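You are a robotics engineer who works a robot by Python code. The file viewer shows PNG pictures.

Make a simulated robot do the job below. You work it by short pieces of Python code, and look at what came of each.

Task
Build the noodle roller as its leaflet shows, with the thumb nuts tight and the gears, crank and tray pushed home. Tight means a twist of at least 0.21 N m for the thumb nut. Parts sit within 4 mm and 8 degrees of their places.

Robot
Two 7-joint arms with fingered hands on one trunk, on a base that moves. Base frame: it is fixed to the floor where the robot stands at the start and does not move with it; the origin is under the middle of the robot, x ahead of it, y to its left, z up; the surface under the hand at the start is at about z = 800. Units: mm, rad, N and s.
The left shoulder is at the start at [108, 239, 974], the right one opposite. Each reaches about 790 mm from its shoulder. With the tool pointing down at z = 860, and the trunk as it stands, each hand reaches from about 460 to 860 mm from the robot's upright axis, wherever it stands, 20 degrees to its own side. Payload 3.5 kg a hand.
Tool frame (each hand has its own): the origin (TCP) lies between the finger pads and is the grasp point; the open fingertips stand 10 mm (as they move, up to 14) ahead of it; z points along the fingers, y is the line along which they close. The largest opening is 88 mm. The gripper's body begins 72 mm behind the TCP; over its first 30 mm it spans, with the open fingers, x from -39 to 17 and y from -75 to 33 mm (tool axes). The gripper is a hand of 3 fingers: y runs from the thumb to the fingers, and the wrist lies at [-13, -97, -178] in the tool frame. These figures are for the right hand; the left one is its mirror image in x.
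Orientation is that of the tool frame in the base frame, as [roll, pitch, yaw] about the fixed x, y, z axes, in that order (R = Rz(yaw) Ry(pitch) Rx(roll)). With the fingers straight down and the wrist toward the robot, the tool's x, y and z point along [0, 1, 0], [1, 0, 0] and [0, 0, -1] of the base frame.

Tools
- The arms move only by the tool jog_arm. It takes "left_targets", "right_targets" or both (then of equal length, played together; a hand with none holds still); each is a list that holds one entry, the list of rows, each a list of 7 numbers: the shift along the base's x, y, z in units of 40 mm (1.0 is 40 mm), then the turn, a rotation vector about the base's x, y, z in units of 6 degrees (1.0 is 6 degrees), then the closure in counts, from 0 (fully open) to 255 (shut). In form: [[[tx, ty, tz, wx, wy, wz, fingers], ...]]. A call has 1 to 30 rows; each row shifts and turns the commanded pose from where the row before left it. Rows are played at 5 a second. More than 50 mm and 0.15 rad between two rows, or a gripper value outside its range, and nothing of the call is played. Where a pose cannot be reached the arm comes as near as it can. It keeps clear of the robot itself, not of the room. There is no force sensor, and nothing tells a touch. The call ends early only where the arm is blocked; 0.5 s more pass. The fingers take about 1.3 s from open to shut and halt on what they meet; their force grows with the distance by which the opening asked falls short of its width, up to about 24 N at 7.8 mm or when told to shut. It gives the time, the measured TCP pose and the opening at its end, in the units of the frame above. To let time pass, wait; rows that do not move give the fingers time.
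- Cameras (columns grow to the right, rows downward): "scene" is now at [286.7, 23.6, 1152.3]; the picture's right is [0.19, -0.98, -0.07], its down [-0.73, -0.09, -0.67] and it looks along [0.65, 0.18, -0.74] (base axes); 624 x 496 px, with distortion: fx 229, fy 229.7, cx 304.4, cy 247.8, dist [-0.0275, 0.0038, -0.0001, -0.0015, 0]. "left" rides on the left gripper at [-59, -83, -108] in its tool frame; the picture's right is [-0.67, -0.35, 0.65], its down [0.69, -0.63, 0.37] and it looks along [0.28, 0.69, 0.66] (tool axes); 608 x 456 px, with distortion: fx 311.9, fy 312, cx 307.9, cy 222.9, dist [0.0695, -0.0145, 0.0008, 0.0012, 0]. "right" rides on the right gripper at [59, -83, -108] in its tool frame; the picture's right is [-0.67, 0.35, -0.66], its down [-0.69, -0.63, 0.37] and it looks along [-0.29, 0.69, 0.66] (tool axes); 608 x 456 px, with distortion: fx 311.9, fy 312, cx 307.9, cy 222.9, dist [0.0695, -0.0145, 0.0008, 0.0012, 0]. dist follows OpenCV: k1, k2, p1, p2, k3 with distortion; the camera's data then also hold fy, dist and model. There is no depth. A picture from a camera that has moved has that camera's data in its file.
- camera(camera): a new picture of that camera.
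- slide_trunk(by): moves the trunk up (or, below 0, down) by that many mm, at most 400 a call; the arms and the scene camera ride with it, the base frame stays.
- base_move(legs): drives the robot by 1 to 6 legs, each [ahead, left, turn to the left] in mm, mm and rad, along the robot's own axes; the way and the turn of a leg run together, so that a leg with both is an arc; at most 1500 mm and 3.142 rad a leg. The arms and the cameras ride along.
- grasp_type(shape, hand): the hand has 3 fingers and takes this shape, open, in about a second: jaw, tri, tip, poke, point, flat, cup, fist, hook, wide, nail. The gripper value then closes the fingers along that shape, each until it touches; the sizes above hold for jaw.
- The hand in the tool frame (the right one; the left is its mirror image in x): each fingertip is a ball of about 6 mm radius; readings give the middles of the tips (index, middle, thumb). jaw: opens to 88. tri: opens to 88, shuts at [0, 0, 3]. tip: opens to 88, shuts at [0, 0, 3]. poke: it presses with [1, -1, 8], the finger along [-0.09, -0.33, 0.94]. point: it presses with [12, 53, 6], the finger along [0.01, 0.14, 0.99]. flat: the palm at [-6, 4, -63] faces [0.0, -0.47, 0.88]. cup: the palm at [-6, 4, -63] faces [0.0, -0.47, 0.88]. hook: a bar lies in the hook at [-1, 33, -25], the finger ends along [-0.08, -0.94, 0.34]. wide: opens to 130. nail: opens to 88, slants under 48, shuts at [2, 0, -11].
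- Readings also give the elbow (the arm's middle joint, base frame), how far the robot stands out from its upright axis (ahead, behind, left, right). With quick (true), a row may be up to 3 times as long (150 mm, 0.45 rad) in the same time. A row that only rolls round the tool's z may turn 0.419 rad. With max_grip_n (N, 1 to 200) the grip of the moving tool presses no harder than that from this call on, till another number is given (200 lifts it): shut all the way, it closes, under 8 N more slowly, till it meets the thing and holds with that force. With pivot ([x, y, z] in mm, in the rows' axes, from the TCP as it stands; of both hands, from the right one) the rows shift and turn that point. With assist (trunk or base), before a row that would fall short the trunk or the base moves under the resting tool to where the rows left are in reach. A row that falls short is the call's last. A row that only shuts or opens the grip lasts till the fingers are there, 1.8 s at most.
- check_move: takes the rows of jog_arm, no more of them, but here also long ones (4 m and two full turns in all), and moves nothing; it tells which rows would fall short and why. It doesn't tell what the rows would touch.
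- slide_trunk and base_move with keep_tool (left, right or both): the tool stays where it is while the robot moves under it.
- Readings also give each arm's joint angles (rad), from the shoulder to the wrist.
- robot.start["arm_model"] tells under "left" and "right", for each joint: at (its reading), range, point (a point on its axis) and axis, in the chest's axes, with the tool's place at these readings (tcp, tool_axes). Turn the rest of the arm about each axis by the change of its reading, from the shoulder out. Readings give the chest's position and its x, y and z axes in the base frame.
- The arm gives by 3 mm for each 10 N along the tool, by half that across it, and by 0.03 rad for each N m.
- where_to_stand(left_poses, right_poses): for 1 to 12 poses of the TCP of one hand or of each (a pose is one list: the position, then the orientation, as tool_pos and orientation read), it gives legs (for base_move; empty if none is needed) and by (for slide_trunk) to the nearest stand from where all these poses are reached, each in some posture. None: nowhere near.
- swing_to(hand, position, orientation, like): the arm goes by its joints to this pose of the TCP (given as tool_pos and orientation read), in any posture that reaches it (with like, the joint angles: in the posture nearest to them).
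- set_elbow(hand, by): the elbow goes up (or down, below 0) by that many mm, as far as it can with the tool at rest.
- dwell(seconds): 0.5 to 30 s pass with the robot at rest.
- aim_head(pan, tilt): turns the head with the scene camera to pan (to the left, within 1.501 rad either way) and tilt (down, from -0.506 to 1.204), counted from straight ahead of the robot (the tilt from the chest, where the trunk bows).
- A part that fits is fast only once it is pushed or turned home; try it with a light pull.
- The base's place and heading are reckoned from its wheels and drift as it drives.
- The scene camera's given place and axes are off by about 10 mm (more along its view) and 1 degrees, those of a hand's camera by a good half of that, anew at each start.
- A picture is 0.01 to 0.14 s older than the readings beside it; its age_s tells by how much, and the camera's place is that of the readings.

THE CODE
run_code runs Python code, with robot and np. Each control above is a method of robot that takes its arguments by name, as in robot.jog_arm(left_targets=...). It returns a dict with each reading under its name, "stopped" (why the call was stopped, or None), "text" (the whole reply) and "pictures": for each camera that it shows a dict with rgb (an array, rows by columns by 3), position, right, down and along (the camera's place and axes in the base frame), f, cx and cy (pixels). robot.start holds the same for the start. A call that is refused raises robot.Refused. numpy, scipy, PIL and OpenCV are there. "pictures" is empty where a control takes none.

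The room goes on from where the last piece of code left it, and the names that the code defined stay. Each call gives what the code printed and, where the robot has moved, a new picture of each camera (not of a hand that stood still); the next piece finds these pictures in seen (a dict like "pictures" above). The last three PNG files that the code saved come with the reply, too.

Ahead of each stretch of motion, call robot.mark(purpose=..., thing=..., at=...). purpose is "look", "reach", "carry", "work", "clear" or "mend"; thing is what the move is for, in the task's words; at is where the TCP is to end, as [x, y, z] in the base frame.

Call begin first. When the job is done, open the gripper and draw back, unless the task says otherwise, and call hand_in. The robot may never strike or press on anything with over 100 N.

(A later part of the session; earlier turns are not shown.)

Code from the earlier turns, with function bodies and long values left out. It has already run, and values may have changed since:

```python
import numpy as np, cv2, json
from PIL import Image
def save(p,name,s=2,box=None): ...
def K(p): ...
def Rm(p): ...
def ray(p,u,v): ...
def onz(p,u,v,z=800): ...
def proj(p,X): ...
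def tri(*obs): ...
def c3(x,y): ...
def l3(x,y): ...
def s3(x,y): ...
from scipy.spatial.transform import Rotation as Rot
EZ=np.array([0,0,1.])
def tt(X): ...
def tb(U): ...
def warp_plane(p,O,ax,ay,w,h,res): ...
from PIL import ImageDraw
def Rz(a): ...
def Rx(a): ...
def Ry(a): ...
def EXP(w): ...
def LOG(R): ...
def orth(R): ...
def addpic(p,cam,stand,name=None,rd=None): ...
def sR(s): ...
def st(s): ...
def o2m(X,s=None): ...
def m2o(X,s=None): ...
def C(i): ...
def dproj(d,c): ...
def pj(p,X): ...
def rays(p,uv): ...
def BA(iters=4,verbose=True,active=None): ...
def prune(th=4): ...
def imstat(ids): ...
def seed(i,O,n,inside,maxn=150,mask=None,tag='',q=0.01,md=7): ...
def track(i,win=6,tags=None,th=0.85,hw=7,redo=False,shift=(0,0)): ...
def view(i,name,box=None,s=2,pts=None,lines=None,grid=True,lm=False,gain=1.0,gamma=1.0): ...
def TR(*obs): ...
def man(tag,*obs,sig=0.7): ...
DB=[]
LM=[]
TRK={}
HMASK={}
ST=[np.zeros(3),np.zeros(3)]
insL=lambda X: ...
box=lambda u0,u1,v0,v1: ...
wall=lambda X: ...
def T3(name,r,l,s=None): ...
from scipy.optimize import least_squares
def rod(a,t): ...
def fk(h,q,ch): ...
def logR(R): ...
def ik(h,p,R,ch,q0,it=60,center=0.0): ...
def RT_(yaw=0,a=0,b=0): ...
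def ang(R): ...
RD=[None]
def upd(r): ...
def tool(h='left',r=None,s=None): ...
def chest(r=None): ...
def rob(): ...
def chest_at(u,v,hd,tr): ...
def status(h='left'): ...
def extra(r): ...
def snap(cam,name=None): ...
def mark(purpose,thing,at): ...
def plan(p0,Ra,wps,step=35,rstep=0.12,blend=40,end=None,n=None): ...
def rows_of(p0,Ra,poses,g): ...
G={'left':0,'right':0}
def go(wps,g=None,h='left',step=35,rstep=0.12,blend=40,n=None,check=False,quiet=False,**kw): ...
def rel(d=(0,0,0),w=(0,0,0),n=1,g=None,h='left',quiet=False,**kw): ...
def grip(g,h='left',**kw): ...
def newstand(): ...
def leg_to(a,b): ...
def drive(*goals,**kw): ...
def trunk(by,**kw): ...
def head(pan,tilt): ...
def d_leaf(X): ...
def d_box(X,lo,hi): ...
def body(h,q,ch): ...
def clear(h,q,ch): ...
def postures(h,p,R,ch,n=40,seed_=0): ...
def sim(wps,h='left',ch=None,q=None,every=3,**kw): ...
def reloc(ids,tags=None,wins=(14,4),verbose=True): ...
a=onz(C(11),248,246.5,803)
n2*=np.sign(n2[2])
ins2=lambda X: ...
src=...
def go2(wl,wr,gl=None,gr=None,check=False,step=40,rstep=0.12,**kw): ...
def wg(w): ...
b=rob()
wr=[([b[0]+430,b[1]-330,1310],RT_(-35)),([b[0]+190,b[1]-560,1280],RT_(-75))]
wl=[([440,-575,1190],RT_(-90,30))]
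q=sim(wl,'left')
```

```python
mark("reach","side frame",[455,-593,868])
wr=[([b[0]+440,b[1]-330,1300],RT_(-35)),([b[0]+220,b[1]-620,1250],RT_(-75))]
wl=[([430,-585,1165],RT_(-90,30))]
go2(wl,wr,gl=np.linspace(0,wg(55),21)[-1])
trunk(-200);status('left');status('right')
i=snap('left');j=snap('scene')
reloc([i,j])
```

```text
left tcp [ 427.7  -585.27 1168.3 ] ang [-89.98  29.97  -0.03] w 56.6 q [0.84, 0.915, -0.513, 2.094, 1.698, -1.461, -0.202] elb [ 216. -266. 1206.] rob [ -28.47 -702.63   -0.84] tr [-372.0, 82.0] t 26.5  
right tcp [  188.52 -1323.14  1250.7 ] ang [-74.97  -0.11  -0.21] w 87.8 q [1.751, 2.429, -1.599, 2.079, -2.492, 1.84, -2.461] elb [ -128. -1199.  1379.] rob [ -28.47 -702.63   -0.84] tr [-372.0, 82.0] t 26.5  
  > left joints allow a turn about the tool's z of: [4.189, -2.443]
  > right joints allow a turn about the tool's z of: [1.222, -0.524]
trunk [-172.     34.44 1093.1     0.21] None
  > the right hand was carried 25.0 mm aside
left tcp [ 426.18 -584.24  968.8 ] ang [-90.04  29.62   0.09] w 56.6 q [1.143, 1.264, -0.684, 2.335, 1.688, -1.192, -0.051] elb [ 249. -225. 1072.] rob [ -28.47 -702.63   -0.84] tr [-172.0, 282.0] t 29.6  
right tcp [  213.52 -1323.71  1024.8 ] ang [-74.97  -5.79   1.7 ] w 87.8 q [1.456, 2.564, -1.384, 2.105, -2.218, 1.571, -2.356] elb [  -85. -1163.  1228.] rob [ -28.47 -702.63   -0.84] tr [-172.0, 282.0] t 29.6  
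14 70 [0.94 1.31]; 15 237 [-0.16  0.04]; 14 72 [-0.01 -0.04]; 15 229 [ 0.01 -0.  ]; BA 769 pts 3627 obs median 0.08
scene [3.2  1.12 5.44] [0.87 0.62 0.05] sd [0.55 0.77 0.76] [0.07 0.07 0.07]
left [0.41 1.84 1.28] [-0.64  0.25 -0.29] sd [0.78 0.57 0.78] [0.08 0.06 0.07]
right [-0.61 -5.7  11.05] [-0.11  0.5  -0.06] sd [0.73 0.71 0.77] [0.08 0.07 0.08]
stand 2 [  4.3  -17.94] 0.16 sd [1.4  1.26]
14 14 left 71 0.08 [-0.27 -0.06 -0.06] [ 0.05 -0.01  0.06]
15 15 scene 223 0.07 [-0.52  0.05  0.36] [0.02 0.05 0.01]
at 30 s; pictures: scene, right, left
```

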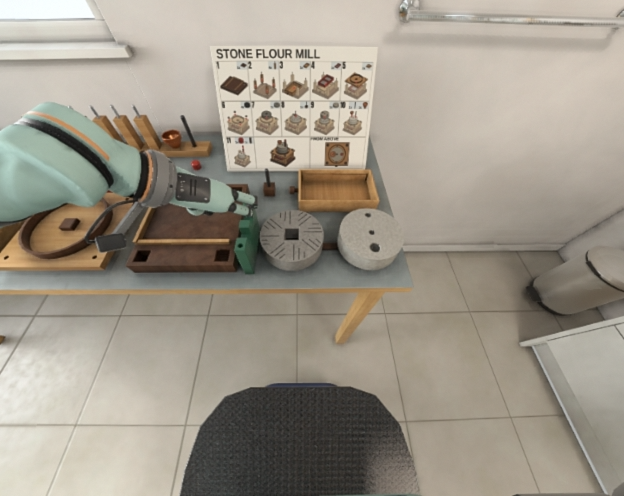

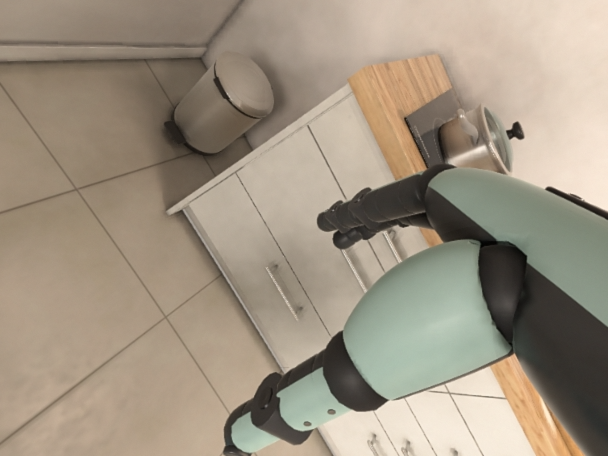

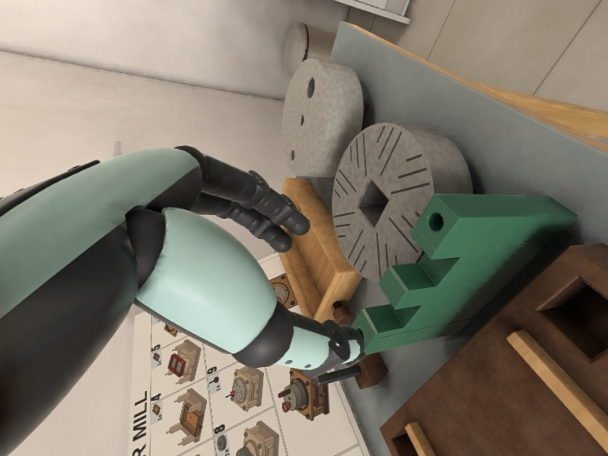

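```python
src=r'''
from scipy.ndimage import map_coordinates
def prism(poly,y0,y1,ax=1):
    def P(p,y): return {1:[p[0],y,p[1]],2:[p[0],p[1],y],0:[y,p[0],p[1]]}[ax]
    n=len(poly);E=[]
    for k in range(n):
        a,b=poly[k],poly[(k+1)%n];E+=[(P(a,y0),P(b,y0)),(P(a,y1),P(b,y1)),(P(a,y0),P(a,y1))]
    return [np.array(e,float) for e in E]
def boxE(lo,hi): return prism([(lo[0],lo[1]),(hi[0],lo[1]),(hi[0],hi[1]),(lo[0],hi[1])],lo[2],hi[2],2)
def circ(c,r,ax=2,n=16):
    t=np.linspace(0,2*np.pi,n+1);a,b=[(1,2),(0,2),(0,1)][ax];P=np.tile(np.array(c,float),(n+1,1));P[:,a]+=r*np.cos(t);P[:,b]+=r*np.sin(t)
    return [P[k:k+2] for k in range(n)]
def sil(a,b,r,eye):
    a,b=np.array(a,float),np.array(b,float);d=(b-a)/np.linalg.norm(b-a);e=eye-a;e=e-d*(e@d);D=np.linalg.norm(e);e/=D;s=np.cross(d,e);c=r/D
    return [np.array([a,b])+r*(c*e+k*np.sqrt(1-c*c)*s) for k in(1,-1)]
def hidden(X,eye,boxes,cyls=()):
    h=np.zeros(len(X),bool);D=eye-X;L=np.linalg.norm(D,axis=1);D=D/L[:,None];D=np.where(np.abs(D)<1e-9,1e-9,D)
    for lo,hi in boxes:
        a=(np.array(lo)+.15-X)/D;b=(np.array(hi)-.15-X)/D;t0=np.minimum(a,b).max(1);t1=np.maximum(a,b).min(1);h|=(t1>np.maximum(t0,0))&(t0<L)
    for a,b,r in cyls:
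        a,b=np.array(a,float),np.array(b,float);l=np.linalg.norm(b-a);d=(b-a)/l;q=X-a;qa=q@d;Da=D@d;Da=np.where(np.abs(Da)<1e-9,1e-9,Da);qp=q-qa[:,None]*d;Dp=D-Da[:,None]*d
        A=(Dp*Dp).sum(1)+1e-12;B=(qp*Dp).sum(1);Cc=(qp*qp).sum(1)-(r*.97-.1)**2;dis=B*B-A*Cc;s=np.sqrt(np.maximum(dis,0))
        u0=(.15-qa)/Da;u1=(l-.15-qa)/Da;t0=np.maximum((-B-s)/A,np.minimum(u0,u1));t1=np.minimum((-B+s)/A,np.maximum(u0,u1));h|=(dis>0)&(t1>np.maximum(t0,0))&(t0<L)
    return h
def edges(M,eye):
    E=list(M['E'])
    for a,b,r in M.get('cyl',[]): E+=sil(a,b,r,eye)
    return E
def hmask(i):
    d=DB[i]
    if 'mask' in d: return d['mask']
    m=np.zeros(d['g'].shape,np.uint8)
    if d['cam']=='scene': return m
    if not d['rd']: return HMASK[d['cam']]
    h=d['cam'];fl=(lambda P:[(x,y) for x,y in P]) if h=='left' else (lambda P:[(607-x,y) for x,y in P])
    cv2.fillPoly(m,[np.array(fl([(0,185),(60,160),(190,142),(205,165),(215,215),(255,250),(235,320),(140,305),(0,456)]))],255)
    p=C(i);t,R=tool(h,d['rd'],d['stand']);tips=np.array(d['rd'][h+'_fingertips']);U=pj(p,t+tips@R.T);rr=p['f']*8.5/np.linalg.norm(t+tips@R.T-p['position'],axis=1)
    roots=fl([(195,170),(195,195),(190,260)])
    for u,r_,o,r0 in zip(U,rr,roots,(24,20,58)):
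        for f in np.linspace(0,1,25):
            c=np.array(o)*(1-f)+u*f;cv2.circle(m,(int(c[0]),int(c[1])),int(r0*(1-f)+r_*f+8*np.sin(np.pi*f)+2),255,-1)
    d['mask']=m;return m
def samples(M,T,i,sp_=3.0,usemask=True):
    p=C(i);eye=T[1].T@(p['position']-T[0]);E=edges(M,eye);out=[]
    for k,e in enumerate(E):
        U=pj(p,T[0]+e@T[1].T)
        if (U<-900).any():continue
        n=max(1,int(np.linalg.norm(U[1]-U[0])/sp_));out+=[(k,(j+.5)/n) for j in range(n)]
    if not out: return np.zeros((0,2))
    out=np.array(out);E=np.array(E);k=out[:,0].astype(int);X=E[k,0]+(E[k,1]-E[k,0])*out[:,1:]
    U=pj(p,T[0]+X@T[1].T);h,w=DB[i]['g'].shape;ok=(U[:,0]>3)&(U[:,0]<w-4)&(U[:,1]>3)&(U[:,1]<h-4)&~hidden(X,eye,M.get('box',[]),list(M.get('cyl',[]))+list(M.get('occ',[])))
    if usemask: ok[ok]=hmask(i)[U[ok,1].astype(int),U[ok,0].astype(int)]==0
    return out[ok]
def spts(M,T,p,S):
    E=np.array(edges(M,T[1].T@(p['position']-T[0])));k=S[:,0].astype(int);D=E[k,1]-E[k,0];X=E[k,0]+D*S[:,1:]
    return T[0]+X@T[1].T,(D/np.linalg.norm(D,axis=1)[:,None])@T[1].T
def fit(model,x0,ids,sig=None,rng=(6,3,2,1.5),thr=2.0,verbose=True,extra_res=None):
    # model(x,i)->(M,(t,R))
    x=np.array(x0,float);x00=x.copy();sig=np.full(len(x),1e3) if sig is None else np.array(sig,float);Cs={i:C(i) for i in ids}
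    for R_ in rng:
        obs=[]
        for i in ids:
            M,T=model(x,i);S=samples(M,T,i)
            if len(S)==0: continue
            p=Cs[i];X,D=spts(M,T,p,S);U=pj(p,X);t=pj(p,X+D*.1)-U;t/=np.linalg.norm(t,axis=1)[:,None]+1e-9;n=np.c_[-t[:,1],t[:,0]]
            s=np.arange(-R_-.5,R_+.51,.25);im=DB[i].setdefault('sm',cv2.GaussianBlur(DB[i]['rgb'].astype(np.float32),(0,0),.6));pr=0
            for o in(-1,0,1):
                Q=U[:,None]+n[:,None]*s[None,:,None]+o*t[:,None];pr=pr+cv2.remap(im,Q[...,0].astype(np.float32),Q[...,1].astype(np.float32),cv2.INTER_CUBIC,borderMode=cv2.BORDER_REPLICATE)/3
            g=np.linalg.norm(pr[:,4:]-pr[:,:-4],axis=2);s=s[2:-2];pk=np.zeros_like(g,bool);pk[:,1:-1]=(g[:,1:-1]>=g[:,2:])&(g[:,1:-1]>=g[:,:-2])
            sc=np.sqrt(g)*pk*np.exp(-.5*(s/R_)**2);j=np.clip(sc.argmax(1),1,len(s)-2);a=np.arange(len(j));ok=(sc.max(1)>0)&(g[a,j]>thr*1.7)
            den=g[a,j-1]+g[a,j+1]-2*g[a,j];off=s[j]+.25*np.clip(-.5*(g[a,j+1]-g[a,j-1])/np.minimum(den,-1e-6),-1,1)
            obs.append((i,S[ok],(U+n*off[:,None])[ok],n[ok],np.clip(g[a,j]/15,.3,1)[ok]))
        def f(x,prior=True):
            r=[]
            for i,S,U,n,w in obs:
                if len(S): M,T=model(x,i);r.append(((pj(Cs[i],spts(M,T,Cs[i],S)[0])-U)*n).sum(1)*w)
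            r=np.concatenate(r)
            if not prior: return r
            c=max(.35,R_/4);r=np.sign(r)*c*np.sqrt(np.log1p((r/c)**2))
            return np.r_[r,(x-x00)/sig,extra_res(x) if extra_res else []]
        o=least_squares(f,x,diff_step=None,max_nfev=12,x_scale='jac');x=o.x
    r=f(x,False)
    if verbose: print('fit',x,'n',[len(o_[1]) for o_ in obs],'med %.2f'%np.median(np.abs(r)),'sd',np.sqrt(np.diag(np.linalg.pinv(o.jac.T@o.jac)))*.7)
    return x
def show(items,i,name,s=None,box=None,pad=15,usemask=False,**kw):
    p=C(i);P=[]
    for M,T in items:
        S=samples(M,T,i,2.0,usemask)
        if len(S): P.append(pj(p,spts(M,T,p,S)[0]))
    U=np.vstack(P);h,w=DB[i]['g'].shape
    box=box or (max(0,U[:,0].min()-pad),max(0,U[:,1].min()-pad),min(w,U[:,0].max()+pad),min(h,U[:,1].max()+pad));box=[int(b) for b in box]
    s=s or min(8,1000/max(box[2]-box[0],box[3]-box[1]));im=view(i,None,box,s,**kw);dr=ImageDraw.Draw(im)
    for k,U in enumerate(P):
        for u in U: a,b=(u[0]-box[0]+.5)*s-.5,(u[1]-box[1]+.5)*s-.5;dr.ellipse([a-1,b-1,a+1,b+1],fill=['red','yellow','cyan','magenta'][k%4])
    if name: im.save(name)
    return im
def pose(x): return np.array(x[:3],float),Rz(np.radians(x[3]))@(Ry(np.radians(x[4]))@Rx(np.radians(x[5])) if len(x)>4 else np.eye(3))
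def frameM(L=64.5,w=10,H=100,a=9,b=36,d=22,hx=54,hr=5):
    E=prism([(-L,0),(-b,0),(-b,-d),(-a,-d),(-a,0),(a,0),(a,-d),(b,-d),(b,0),(L,0),(L,-H),(-L,-H)],-w,w)+circ([hx,0,0],hr)+circ([-hx,0,0],hr)
    return dict(E=E,box=[([-L,-w,-H],[L,w,-d]),([-L,-w,-H],[-b,w,0]),([-a,-w,-H],[a,w,0]),([b,-w,-H],[L,w,0])])
'''
exec(src);open('mod.py','w').write(src)
mod=lambda x,i:(frameM(*x[4:]),pose(x[:4]))
x=fit(mod,[455.5,-593.5,900,0,64.5,10,100,9,36,22,54,5],[13,14,15,11],sig=[5,5,5,3,2,1,1,1,2,4,1,1])
show([mod(x,14)],14,'a.png');show([mod(x,14)],15,'b.png')
Image.fromarray(np.where(hmask(14)[...,None]>0,DB[14]['rgb']//2+100,DB[14]['rgb']).astype(np.uint8)).save('c.png')
```

```text
fit [ 455.39 -594.18  899.74   -0.76   64.81   10.3    99.16    9.43   35.58   22.39   53.7     4.71] n [176, 361, 129, 96] med 0.21 sd [0.12 0.07 0.15 0.07 0.11 0.05 0.32 0.11 0.13 0.21 0.16 0.11]
at 30 s; pictures: a.png, b.png, c.png
```

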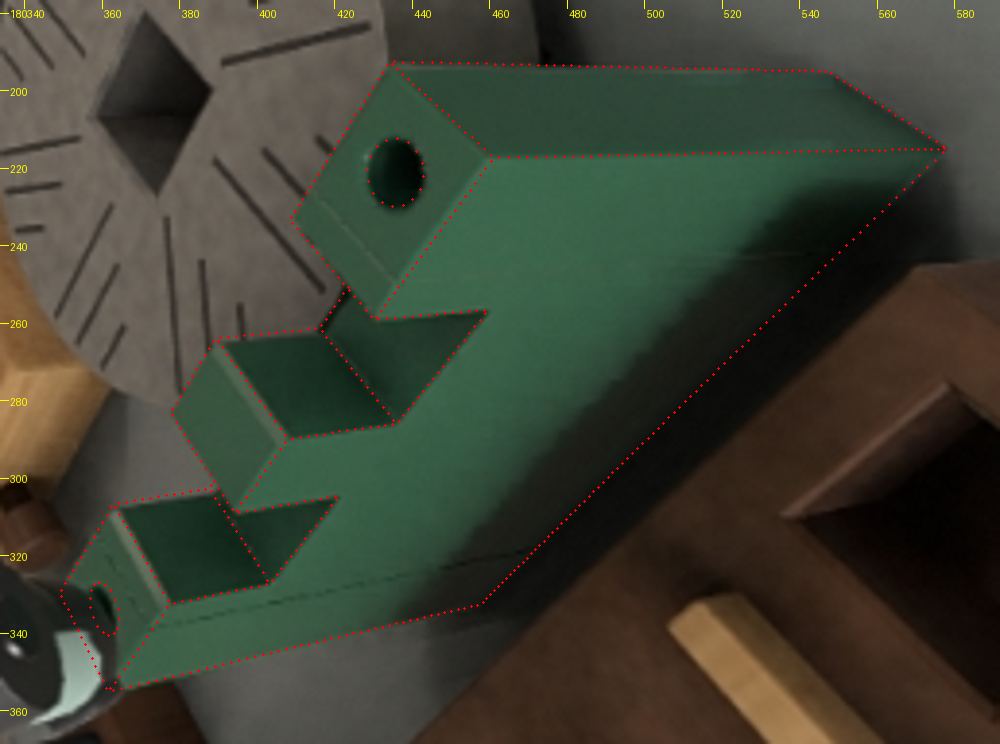

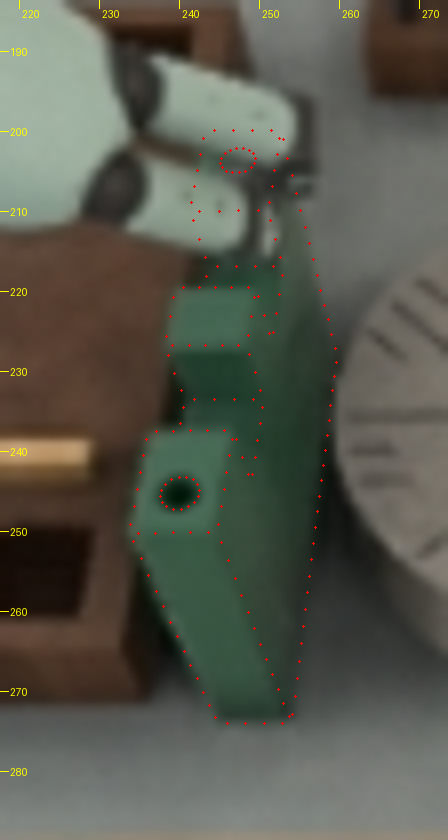

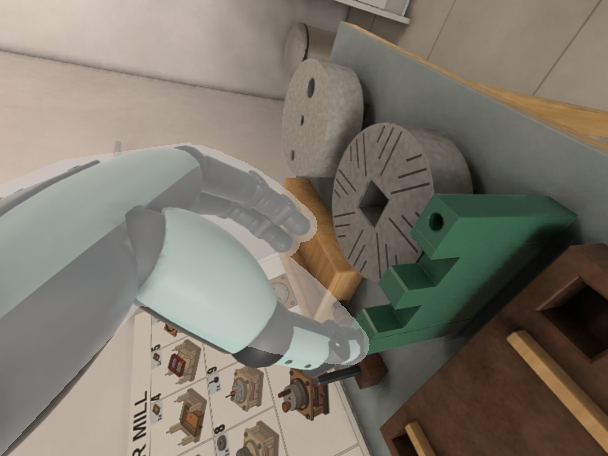

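```python
FB=x.copy();FM=frameM(64.9,10.2,100,9.4,35.6,22.3,53.9,4.7)
lp=np.array([l['X'] for l in LM if l['tag']=='mill' and len(l['obs'])>1 and not l.get('dead') and l['X'][1]<-620 and l['X'][1]>-760]);print(np.median(lp,0),lp[:,2].max())
print(RD[0]['left_fingertips'])
```

```text
[ 468.86 -703.33  856.71] 857.2968430329191
[[-4.6, 32.5, 3.8], [8.7, 33.5, 3.7], [0.4, -34.3, 3.7]]
at 30 s; pictures: none, as the robot has not moved
```

```python
Rg=RT_(-90.76,30)
go([([452,-594,930],Rg),([453.5,-594.2,872],Rg)],g=wg(42),step=25)
```

```text
left tcp [ 454.53 -595.    869.8 ] ang [-90.29  30.19  -0.38] w 41.2 q [0.946, 1.098, -0.782, 2.199, 1.388, -1.061, -0.213] elb [ 246. -243. 1004.] rob [ -29.33 -703.56   -0.87] tr [-172.0, 282.0] t 31.2
at 31 s; pictures: scene, left
```

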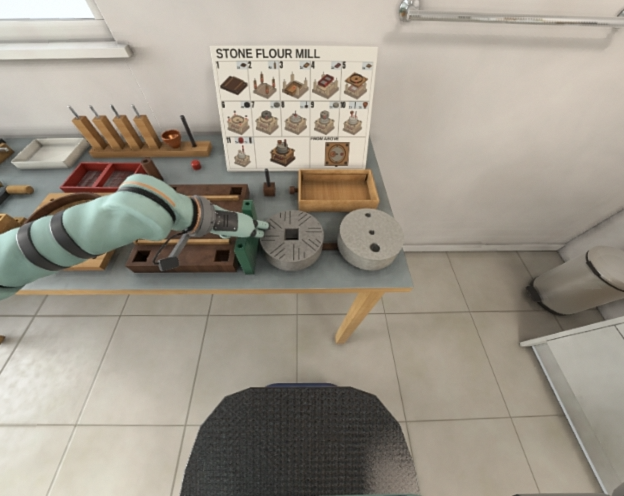

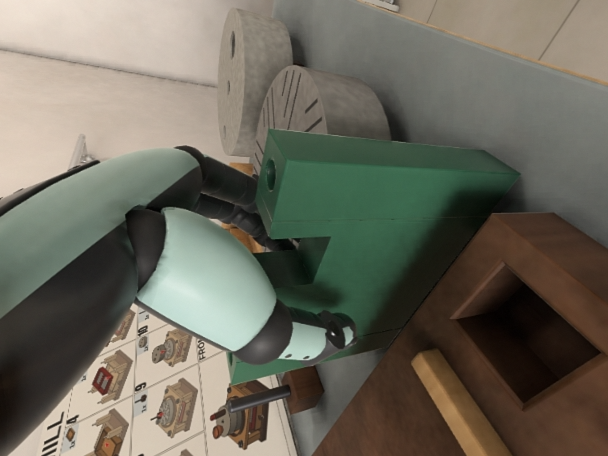

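```python
i0=snap('left')
grip(255);print(RD[0]['left_fingertips'])
mark("carry","side frame",[829,828,905])
p,R=tool()
go([(p+[0,0,60],R),(p+[0,30,200],R)],step=30)
i=snap('left');j=snap('scene');print(RD[0]['left_fingertips'])
```

```text
left tcp [ 454.68 -594.73  869.7 ] ang [-90.29  30.19  -0.38] w 14.0 q [0.944, 1.098, -0.78, 2.199, 1.389, -1.061, -0.215] elb [ 246. -239. 1000.] rob [ -29.33 -703.56   -0.87] tr [-172.0, 282.0] t 32.7  
[[-4.8, 12.1, 4.0], [8.7, 13.1, 2.9], [-0.1, -14.7, 1.4]]
left tcp [ 455.31 -565.55 1069.6 ] ang [-90.35  30.25  -0.44] w 10.6 q [1.389, 1.337, -0.632, 2.142, 2.073, -1.311, -0.176] elb [ 251. -227. 1127.] rob [ -29.33 -703.56   -0.87] tr [-172.0, 282.0] t 34.8  
[[-4.8, 12.1, 4.0], [8.9, 12.1, 3.1], [-0.5, -13.7, 2.2]]
at 35 s; pictures: scene, left
```

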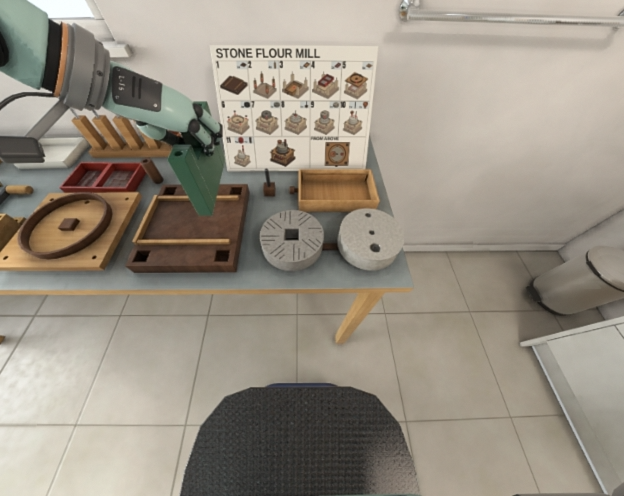

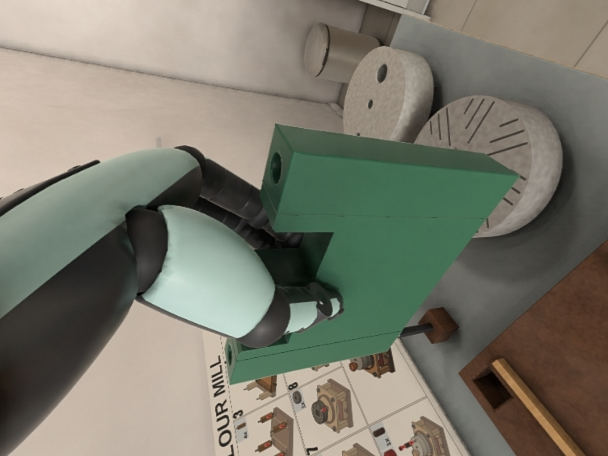

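```python
reloc([i0,i,j],wins=(5,))
xg=fit(lambda x,i:(FM,pose(x)),[455.4,-594.2,899.7,-.76,0,0],[i0])
x=fit(lambda x,i:(FM,pose(x)),[456,-565,1099.6,-.8,0,0],[i,j],rng=(12,8,5,3,2,1.5))
show([(FM,pose(x))],i,'a.png');show([(FM,pose(x))],j,'b.png')
def inhand(T,i=None):
    t,R=tool('left',DB[i]['rd'],DB[i]['stand']) if i is not None else tool()
    return R.T@(T[0]-t),R.T@T[1]
print(inhand(pose(xg),i0),inhand(pose(x),i),sep='\n')
```

```text
16 42 [ 0.71 -0.5 ]; 17 49 [ 0.17 -0.01]; 18 246 [-0.04  0.03]; BA 772 pts 3952 obs median 0.08
scene [3.1  1.17 5.59] [0.86 0.61 0.05] sd [0.52 0.7  0.74] [0.06 0.07 0.07]
left [0.36 2.09 1.44] [-0.65  0.25 -0.3 ] sd [0.72 0.51 0.74] [0.07 0.06 0.06]
right [-0.8  -5.78 11.2 ] [-0.11  0.48 -0.06] sd [0.68 0.68 0.76] [0.07 0.07 0.07]
stand 2 [  4.57 -18.45] 0.17 sd [1.36 1.19]
16 16 left 42 0.07 [-0.28  0.12  0.17] [-0.03 -0.04 -0.02]
17 17 left 48 0.07 [-0.04  0.01  0.02] [ 0.01  0.02 -0.01]
18 18 scene 239 0.06 [-0.13 -0.04  0.09] [0.01 0.02 0.  ]
fit [ 455.31 -594.24  900.38   -0.64   -0.14    0.53] n [352] med 0.21 sd [0.07 0.13 0.07 0.06 0.04 0.07]
fit [ 454.35 -565.8  1099.8     0.65   -1.58    0.82] n [403, 173] med 0.27 sd [0.06 0.08 0.06 0.04 0.04 0.05]
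(array([ 15.84,  -1.02, -26.17]), array([[ 0.87,  0.01,  0.5 ],
       [ 0.  , -1.  ,  0.01],
       [ 0.5 , -0.01, -0.87]]))
(array([ 14.17,   0.03, -26.69]), array([[ 0.88, -0.01,  0.48],
       [-0.02, -1.  ,  0.02],
       [ 0.48, -0.03, -0.88]]))
at 35 s; pictures: a.png, b.png
```

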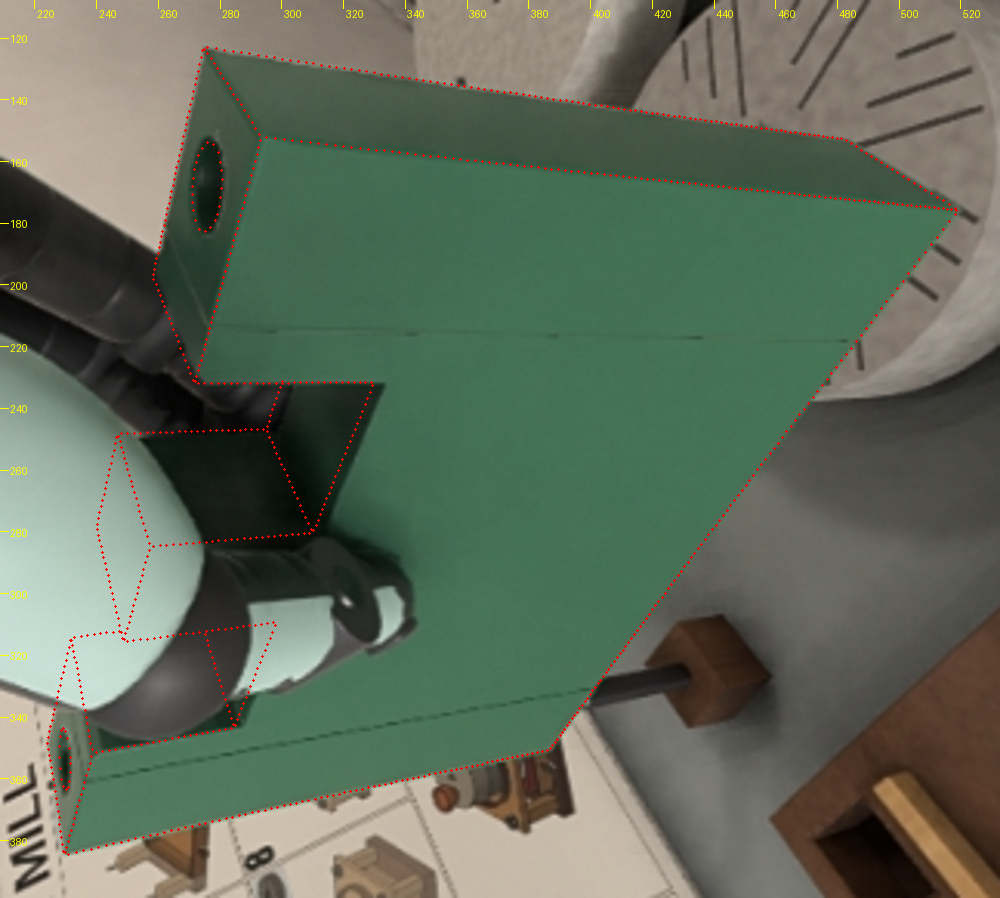

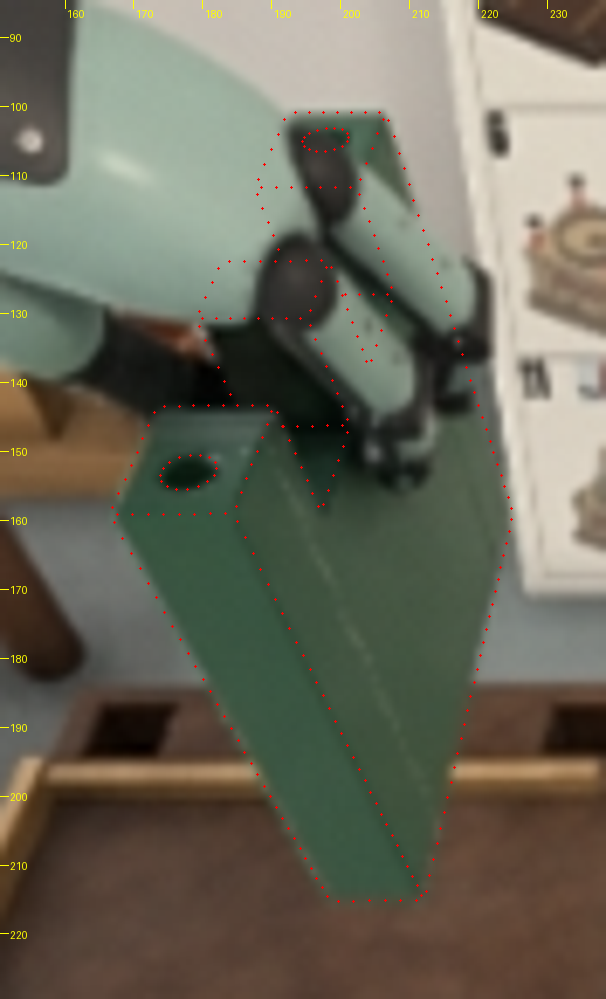

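```python
IH=inhand(pose(x),i)
def opose(p,R): return [float(a) for a in np.r_[m2o(p),Rot.from_matrix(sR(len(ST)-1).T@R).as_euler('xyz')]]
def after_legs(legs):
    a=rob().copy()
    for d0,d1,t in legs:
        d=np.array([d0,d1])
        if abs(t)>1e-4: d=np.array([[np.sin(t),np.cos(t)-1],[1-np.cos(t),np.sin(t)]])/t@d
        a[:2]+=Rz(np.radians(a[2]))[:2,:2]@d;a[2]+=np.degrees(t)
    return a
print(RD[0]['stands out'])
for P in ([((829,828,1070),RT_(-90,30)),((829,828,905),RT_(-90,30))],[((882,678,950),RT_(-60)),((882,678,950),RT_(-130))],[((900,-300,900),RT_(-180))],[((900,-300,850),RT_(0,0,35))],[((900,-300,850),RT_(-90,-20))]):
    r=robot.where_to_stand(left_poses=[opose(*a) for a in P]);print(r['text'][:300],after_legs(r['legs']) if r.get('legs') else '')
```

```text
[500.0, 240.0, 546.0, 685.0]
legs: [[225.0, 1200.0, 0.0], [0.0, 0.0, -0.262]]
by: 0.0 [213.89 492.42 -15.87]
legs: None
by: None 
legs: [[225.0, 525.0, 0.0], [0.0, 0.0, -1.571]]
by: 0.0 [ 203.78 -182.5   -90.87]
legs: [[225.0, 450.0, 0.0], [0.0, 0.0, -1.571]]
by: 0.0 [ 202.65 -257.49  -90.87]
legs: [[225.0, 525.0, 0.0], [0.0, 0.0, -1.571]]
by: 0.0 [ 203.78 -182.5   -90.87]
at 35 s; pictures: scene
```

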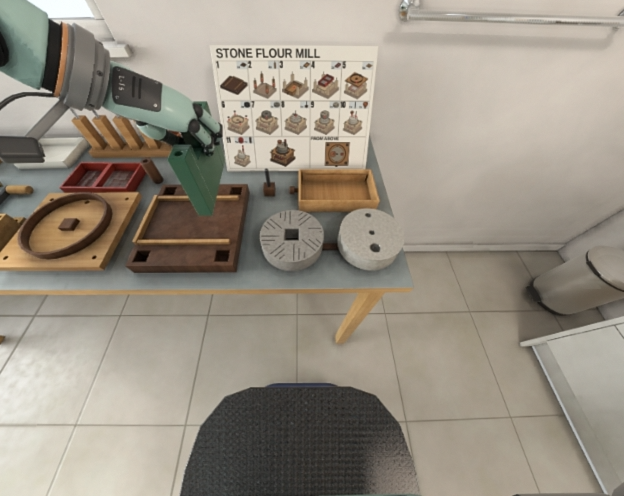

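```python
mark("carry","side frame",[829,678,903])
b=rob()
go(([b[0]+475,b[1]+345,1165],RT_(-82,30)))
drive((-10,400,0),(175,570,-10))
head(0.35,0.55)
status()
i=snap('left');j=snap('scene')
reloc([i,j],wins=(25,8,4))
```

```text
left tcp [ 446.51 -357.93 1164.4 ] ang [-82.49  30.02   0.26] w 10.5 q [1.131, 1.868, -0.368, 1.765, 2.733, -1.501, -0.702] elb [ 117. -186. 1194.] rob [ -29.06 -704.07   -0.86] tr [-172.0, 282.0] t 37.7  
robot [161.25 575.81  -9.22] None
head [0.353, 0.552] None
left tcp [ 683.56  846.21 1164.1 ] ang [-90.97  29.85   0.15] w 10.7 q [1.129, 1.866, -0.368, 1.766, 2.731, -1.499, -0.703] elb [ 380. 1068. 1193.] rob [161.13 575.74  -9.22] tr [-174.0, 281.0] t 46.6  
19 5 [ -3.67 -11.11]; 20 352 [7.33 5.88]; 19 4 [-0.38 -0.15]; 20 341 [-0.01 -0.01]; 19 3 [ 0.02 -0.08]; 20 337 [-0.  0.]; BA 786 pts 4297 obs median 0.08
scene [3.03 1.16 5.62] [0.86 0.59 0.02] sd [0.51 0.67 0.73] [0.06 0.06 0.06]
left [0.38 2.17 1.46] [-0.66  0.24 -0.31] sd [0.71 0.5  0.73] [0.07 0.06 0.06]
right [-0.88 -5.91 11.19] [-0.1   0.48 -0.08] sd [0.67 0.67 0.75] [0.07 0.07 0.07]
stand 3 [ 7.46 -9.6 ] 0.27 sd [0.89 1.05]
19 19 left 3 0.1 [-0.09 -0.03  0.11] [ 0.01 -0.03 -0.  ]
20 20 scene 333 0.07 [-0.3   0.07 -0.06] [-0.01 -0.06 -0.04]
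at 47 s; pictures: scene, right, left
```

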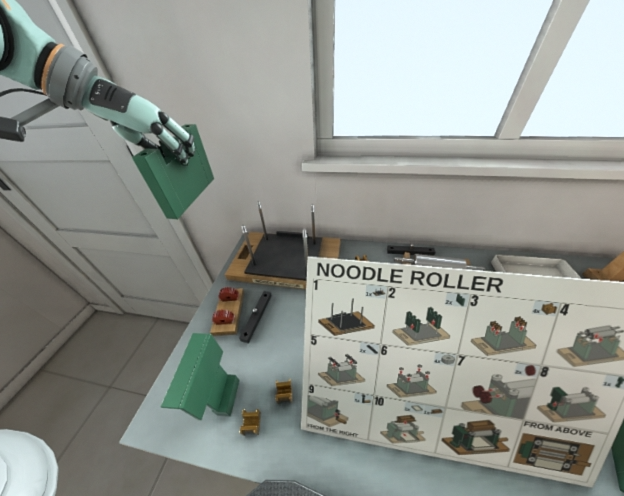

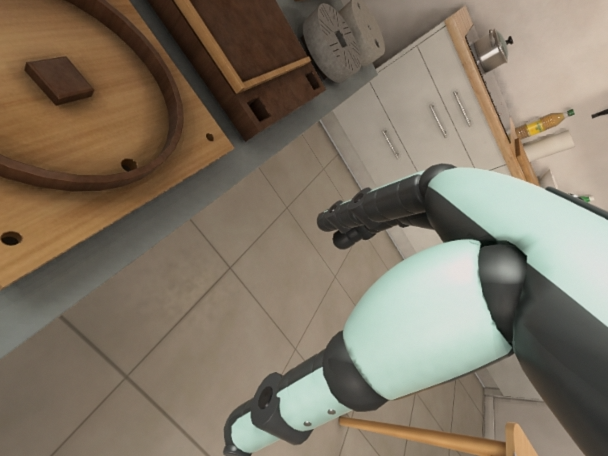

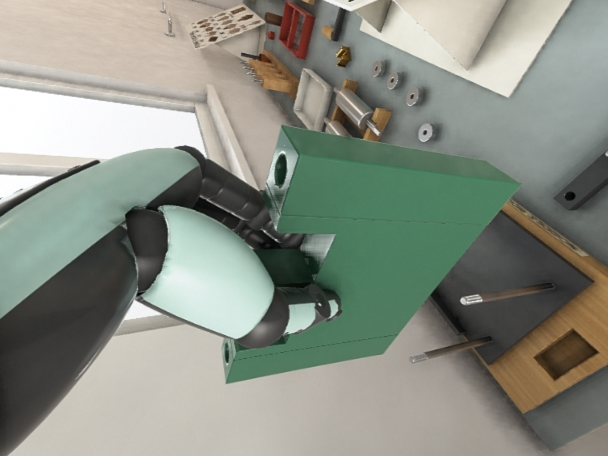

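```python
def baseM(hx=54,hy=75,r=4,top=166,bx0=-95,bx1=95,by0=-150,by1=150,bz=24,px0=-85,px1=85,py=93,pz=30):
    E=boxE([bx0,by0,0],[bx1,by1,bz])+boxE([px0,-py,bz],[px1,py,pz]);cy=[]
    for a in(-1,1):
        for b in(-1,1): cy.append(([a*hx,b*hy,pz],[a*hx,b*hy,top-4],r))
    return dict(E=E,box=[([bx0,by0,0],[bx1,by1,bz]),([px0,-py,bz],[px1,py,pz])],cyl=cy)
def setmask(i,items,grow=3):
    m=hmask(i).copy();p=C(i)
    for M,T in items:
        for lo,hi in M.get('box',[]):
            P=np.array([[a,b,c] for a in(lo[0],hi[0]) for b in(lo[1],hi[1]) for c in(lo[2],hi[2])]);U=pj(p,T[0]+P@T[1].T);U=U[U[:,0]>-900]
            if len(U)>2: H=cv2.convexHull(U.astype(np.int32));cv2.fillPoly(m,[H],255);cv2.polylines(m,[H],True,255,2*grow)
    DB[i]['mask']=m
def held(i=None,IH_=None):
    t,R=tool('left',DB[i]['rd'],DB[i]['stand']) if i is not None else tool();H=IH_ or IH
    return t+R@H[0],R@H[1]
LEAF=dict(box=[([0,213,-2],[307,640,2])]),(np.array([438,0,802.]),Ry(-np.arctan2(265,155)))
for k in (7,9,20,12): setmask(k,[LEAF])
setmask(19,[(FM,held(19))])
mod=lambda x,i:(baseM(*x[4:]),pose(x[:4]))
x=fit(mod,[829,753,800,0,54,75,4,166,-95,95,-150,150,24,-85,85,93,30],[8,9,19,20],sig=[5,5,2,2,1,2,1,.01,5,5,5,5,2,8,8,5,2])
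XB=x
show([mod(x,0)],19,'a.png',s=5);show([mod(x,0)],20,'b.png',s=8);show([mod(x,0)],9,'c.png',s=5)
```

```text
fit [ 828.48  754.22  804.61   -1.31   53.62   74.76    3.88  166.    -92.97   96.18 -149.48  150.41   22.16  -83.11   95.66   93.82   22.51] n [440, 463, 458, 249] med 0.16 sd [0.23 0.09 0.43 0.04 0.19 0.09 0.07 0.01 0.28 0.39 0.25 0.13 0.35 0.28 0.47 0.12 0.43]
at 47 s; pictures: a.png, b.png, c.png
```

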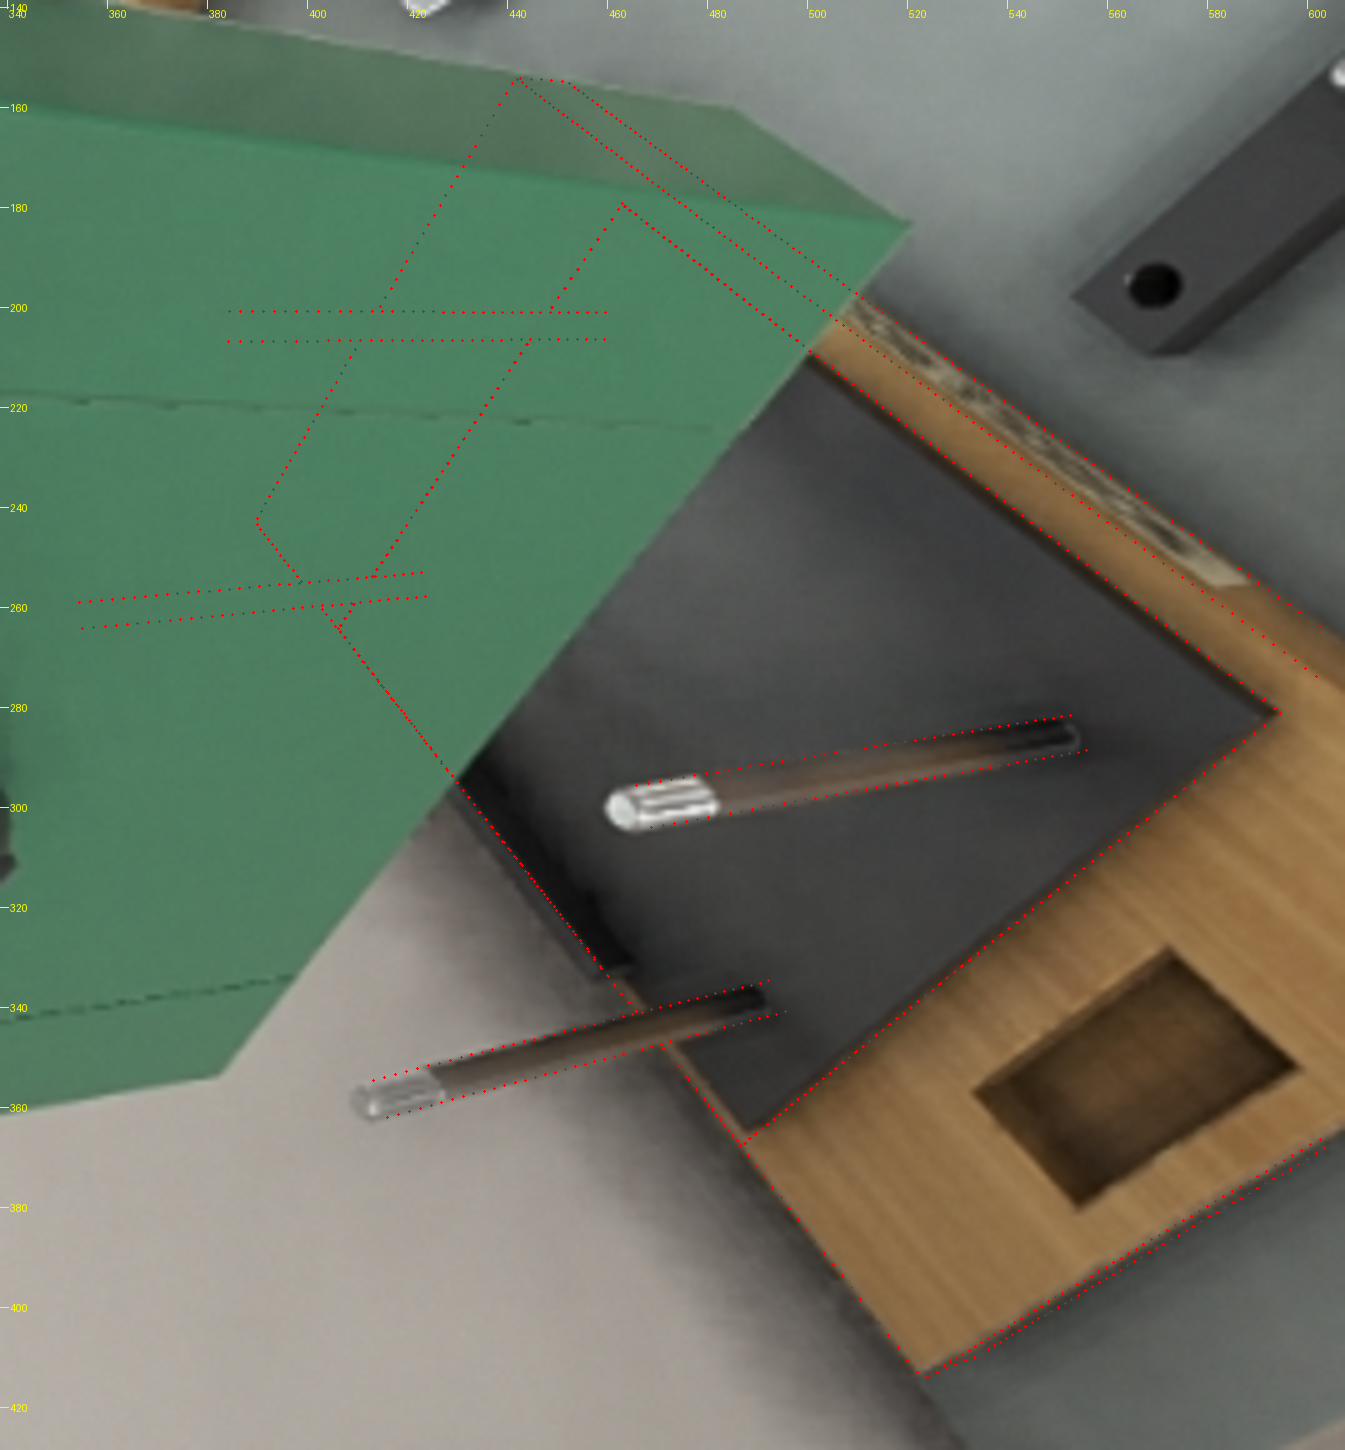

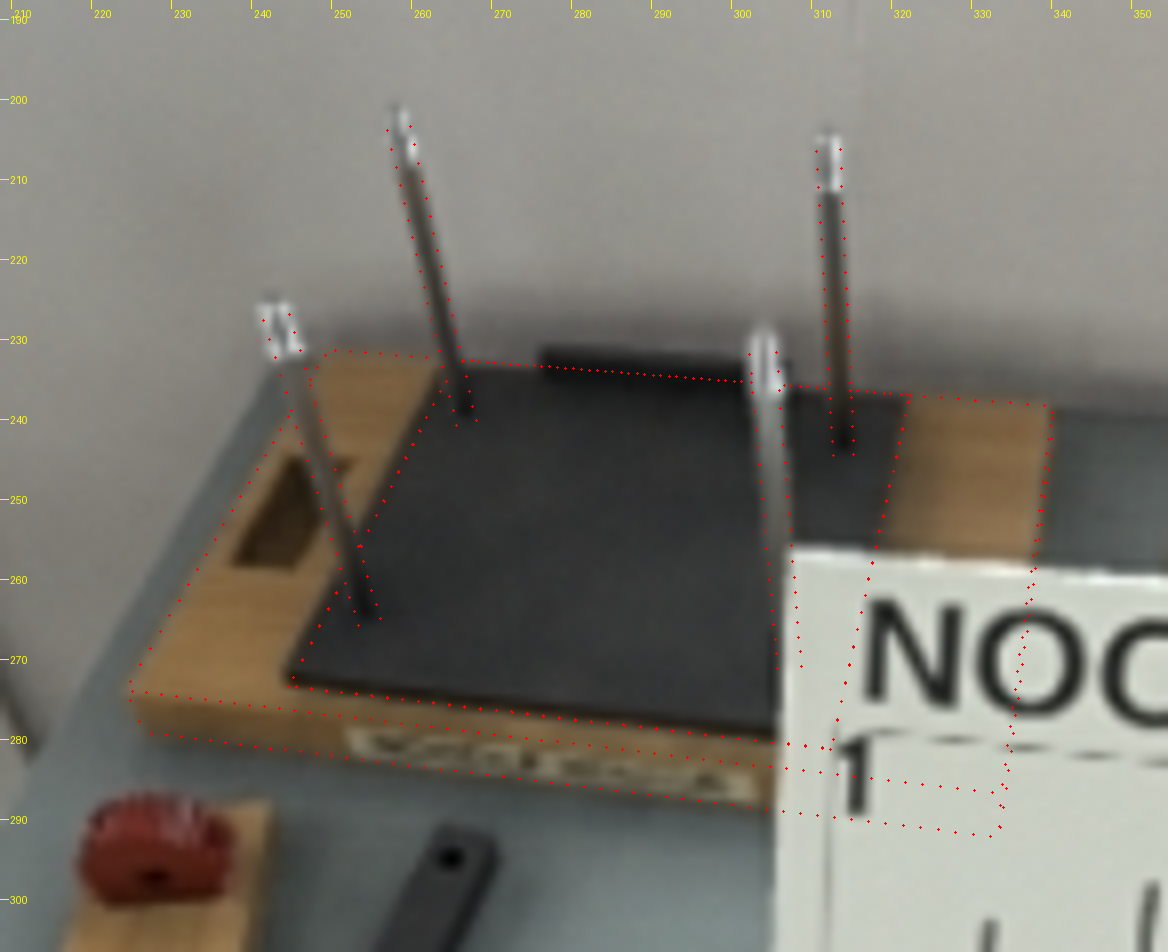

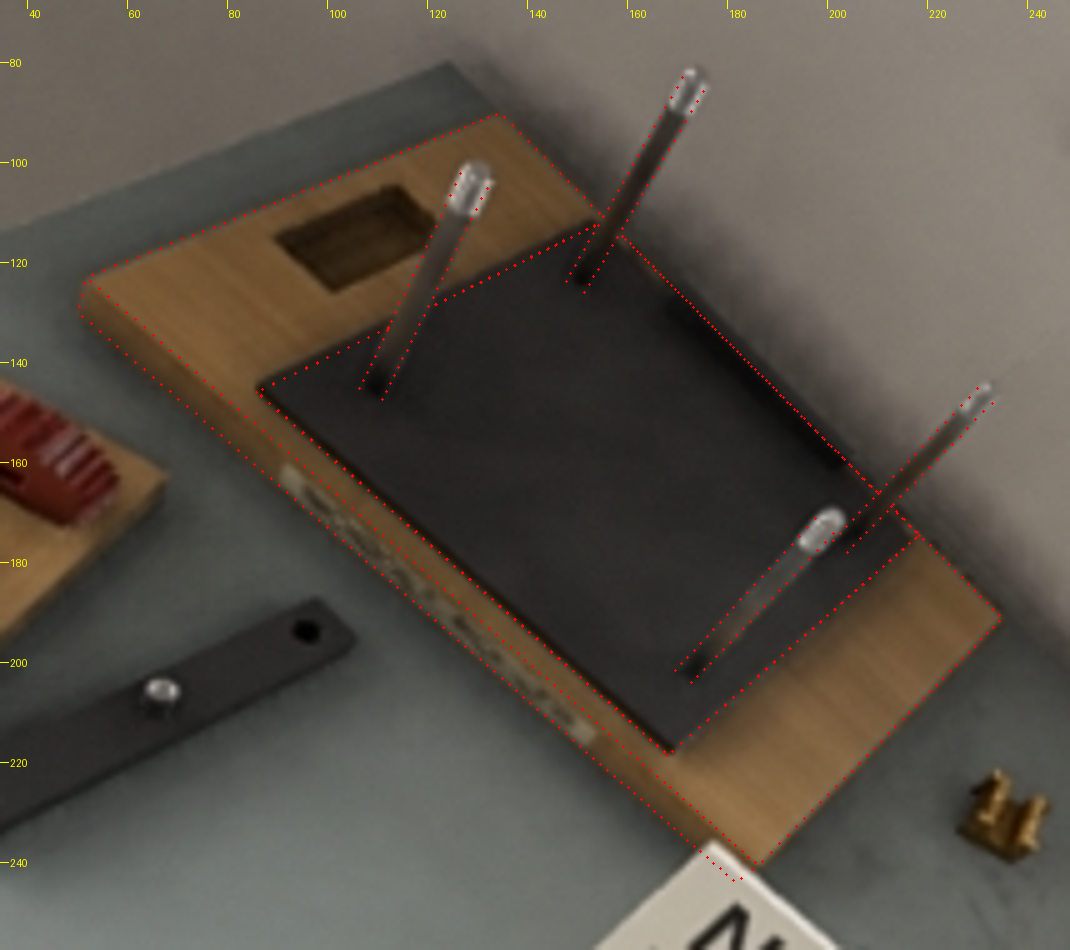

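```python
def T2x(T):
    e=Rot.from_matrix(T[1]).as_euler('ZYX',degrees=True);return np.r_[T[0],e]
def mul(A,B): return A[0]+A[1]@B[0],A[1]@B[1]
def inv(A): return -A[1].T@A[0],A[1].T
def tool_for(T,H=None): return mul(T,inv(H or IH))
def fit_held(M,ids,rng=(5,3,2,1.5),sig=(3,3,3,4,4,4),**kw):
    global IH
    T0=held(ids[0])
    def mod(x,i): return M,mul(held(i),pose(x))
    x=fit(mod,np.zeros(6),ids,sig=sig,rng=rng,**kw);IH=mul(IH,pose(x));print('held at',T2x(held(ids[0])));return x
DB[19].pop('mask');fit_held(FM,[19,20])
TB=pose([828.5,754.2,800,-1.31])
def inB(x,y,z,yaw=0): return mul(TB,pose([x,y,z-800,yaw]))
w=tool_for(inB(0,-75,1083));print(w[0],ang(w[1]))
sim([(w[0]+[-10,20,50],w[1]),w])
```

```text
fit [-0.8  -0.59  0.34 -1.05 -1.41  0.67] n [406, 183] med 0.32 sd [0.06 0.09 0.06 0.04 0.03 0.05]
held at [ 688.06  854.67 1194.61   -0.69   -2.57    2.03]
[ 827.19  678.83 1052.43] [-90.45  27.27  -2.14]
0 [ 696.  842. 1161.] e 0.0 [ 1.13  1.76 -0.31  1.76  2.65 -1.56 -0.6 ] elb [ 411. 1070. 1174.] {'leaf': 228, 'wall': 275, 'sill': 311, 'table': 239}
3 [ 758.  769. 1131.] e 0.0 [ 1.33  1.36 -0.41  1.66  2.35 -1.66 -0.4 ] elb [ 506. 1019. 1125.] {'leaf': 193, 'wall': 211, 'sill': 225, 'table': 242}
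6 [ 816.  699. 1095.] e 0.0 [ 1.42  1.07 -0.5   1.46  2.13 -1.65 -0.42] elb [ 560.  953. 1099.] {'leaf': 193, 'wall': 152, 'sill': 152, 'table': 238}
8 [ 827.  679. 1052.] e 0.0 [ 1.35  0.99 -0.49  1.46  2.02 -1.58 -0.45] elb [ 566.  941. 1071.] {'leaf': 172, 'wall': 141, 'sill': 120, 'table': 211}
at 47 s; pictures: none, as the robot has not moved
```

```python
go([(w[0]+[-10,20,50],w[1]),w],step=30)
i=snap('left');j=snap('scene');setmask(j,[LEAF])
reloc([j],wins=(4,),verbose=False)
fit_held(FM,[i,j])
BM=baseM(54,75,3.6,166,-93,96,-149.5,150.4,25,-83,87,93.8,30)
setmask(i,[(FM,held(i))])
print(i,j)
show([(FM,held(i)),(BM,TB)],i,'a.png',box=(330,100,608,456),s=4);show([(FM,held(j)),(BM,TB)],j,'b.png',s=7)
```

```text
left tcp [ 827.25  679.15 1053.7 ] ang [-90.36  27.22  -2.33] w 10.7 q [1.405, 1.084, -0.641, 1.494, 2.073, -1.45, -0.49] elb [ 558.  958. 1096.] rob [167.89 584.    -9.13] tr [-174.0, 281.0] t 49.8  
fit [-1.3   2.43 -0.3   0.53 -1.31 -0.04] n [402, 111] med 0.20 sd [0.06 0.09 0.06 0.05 0.04 0.05]
held at [ 825.54  682.28 1083.96   -0.76   -1.26   -0.2 ]
21 22
at 50 s; pictures: scene, left, a.png, b.png
```

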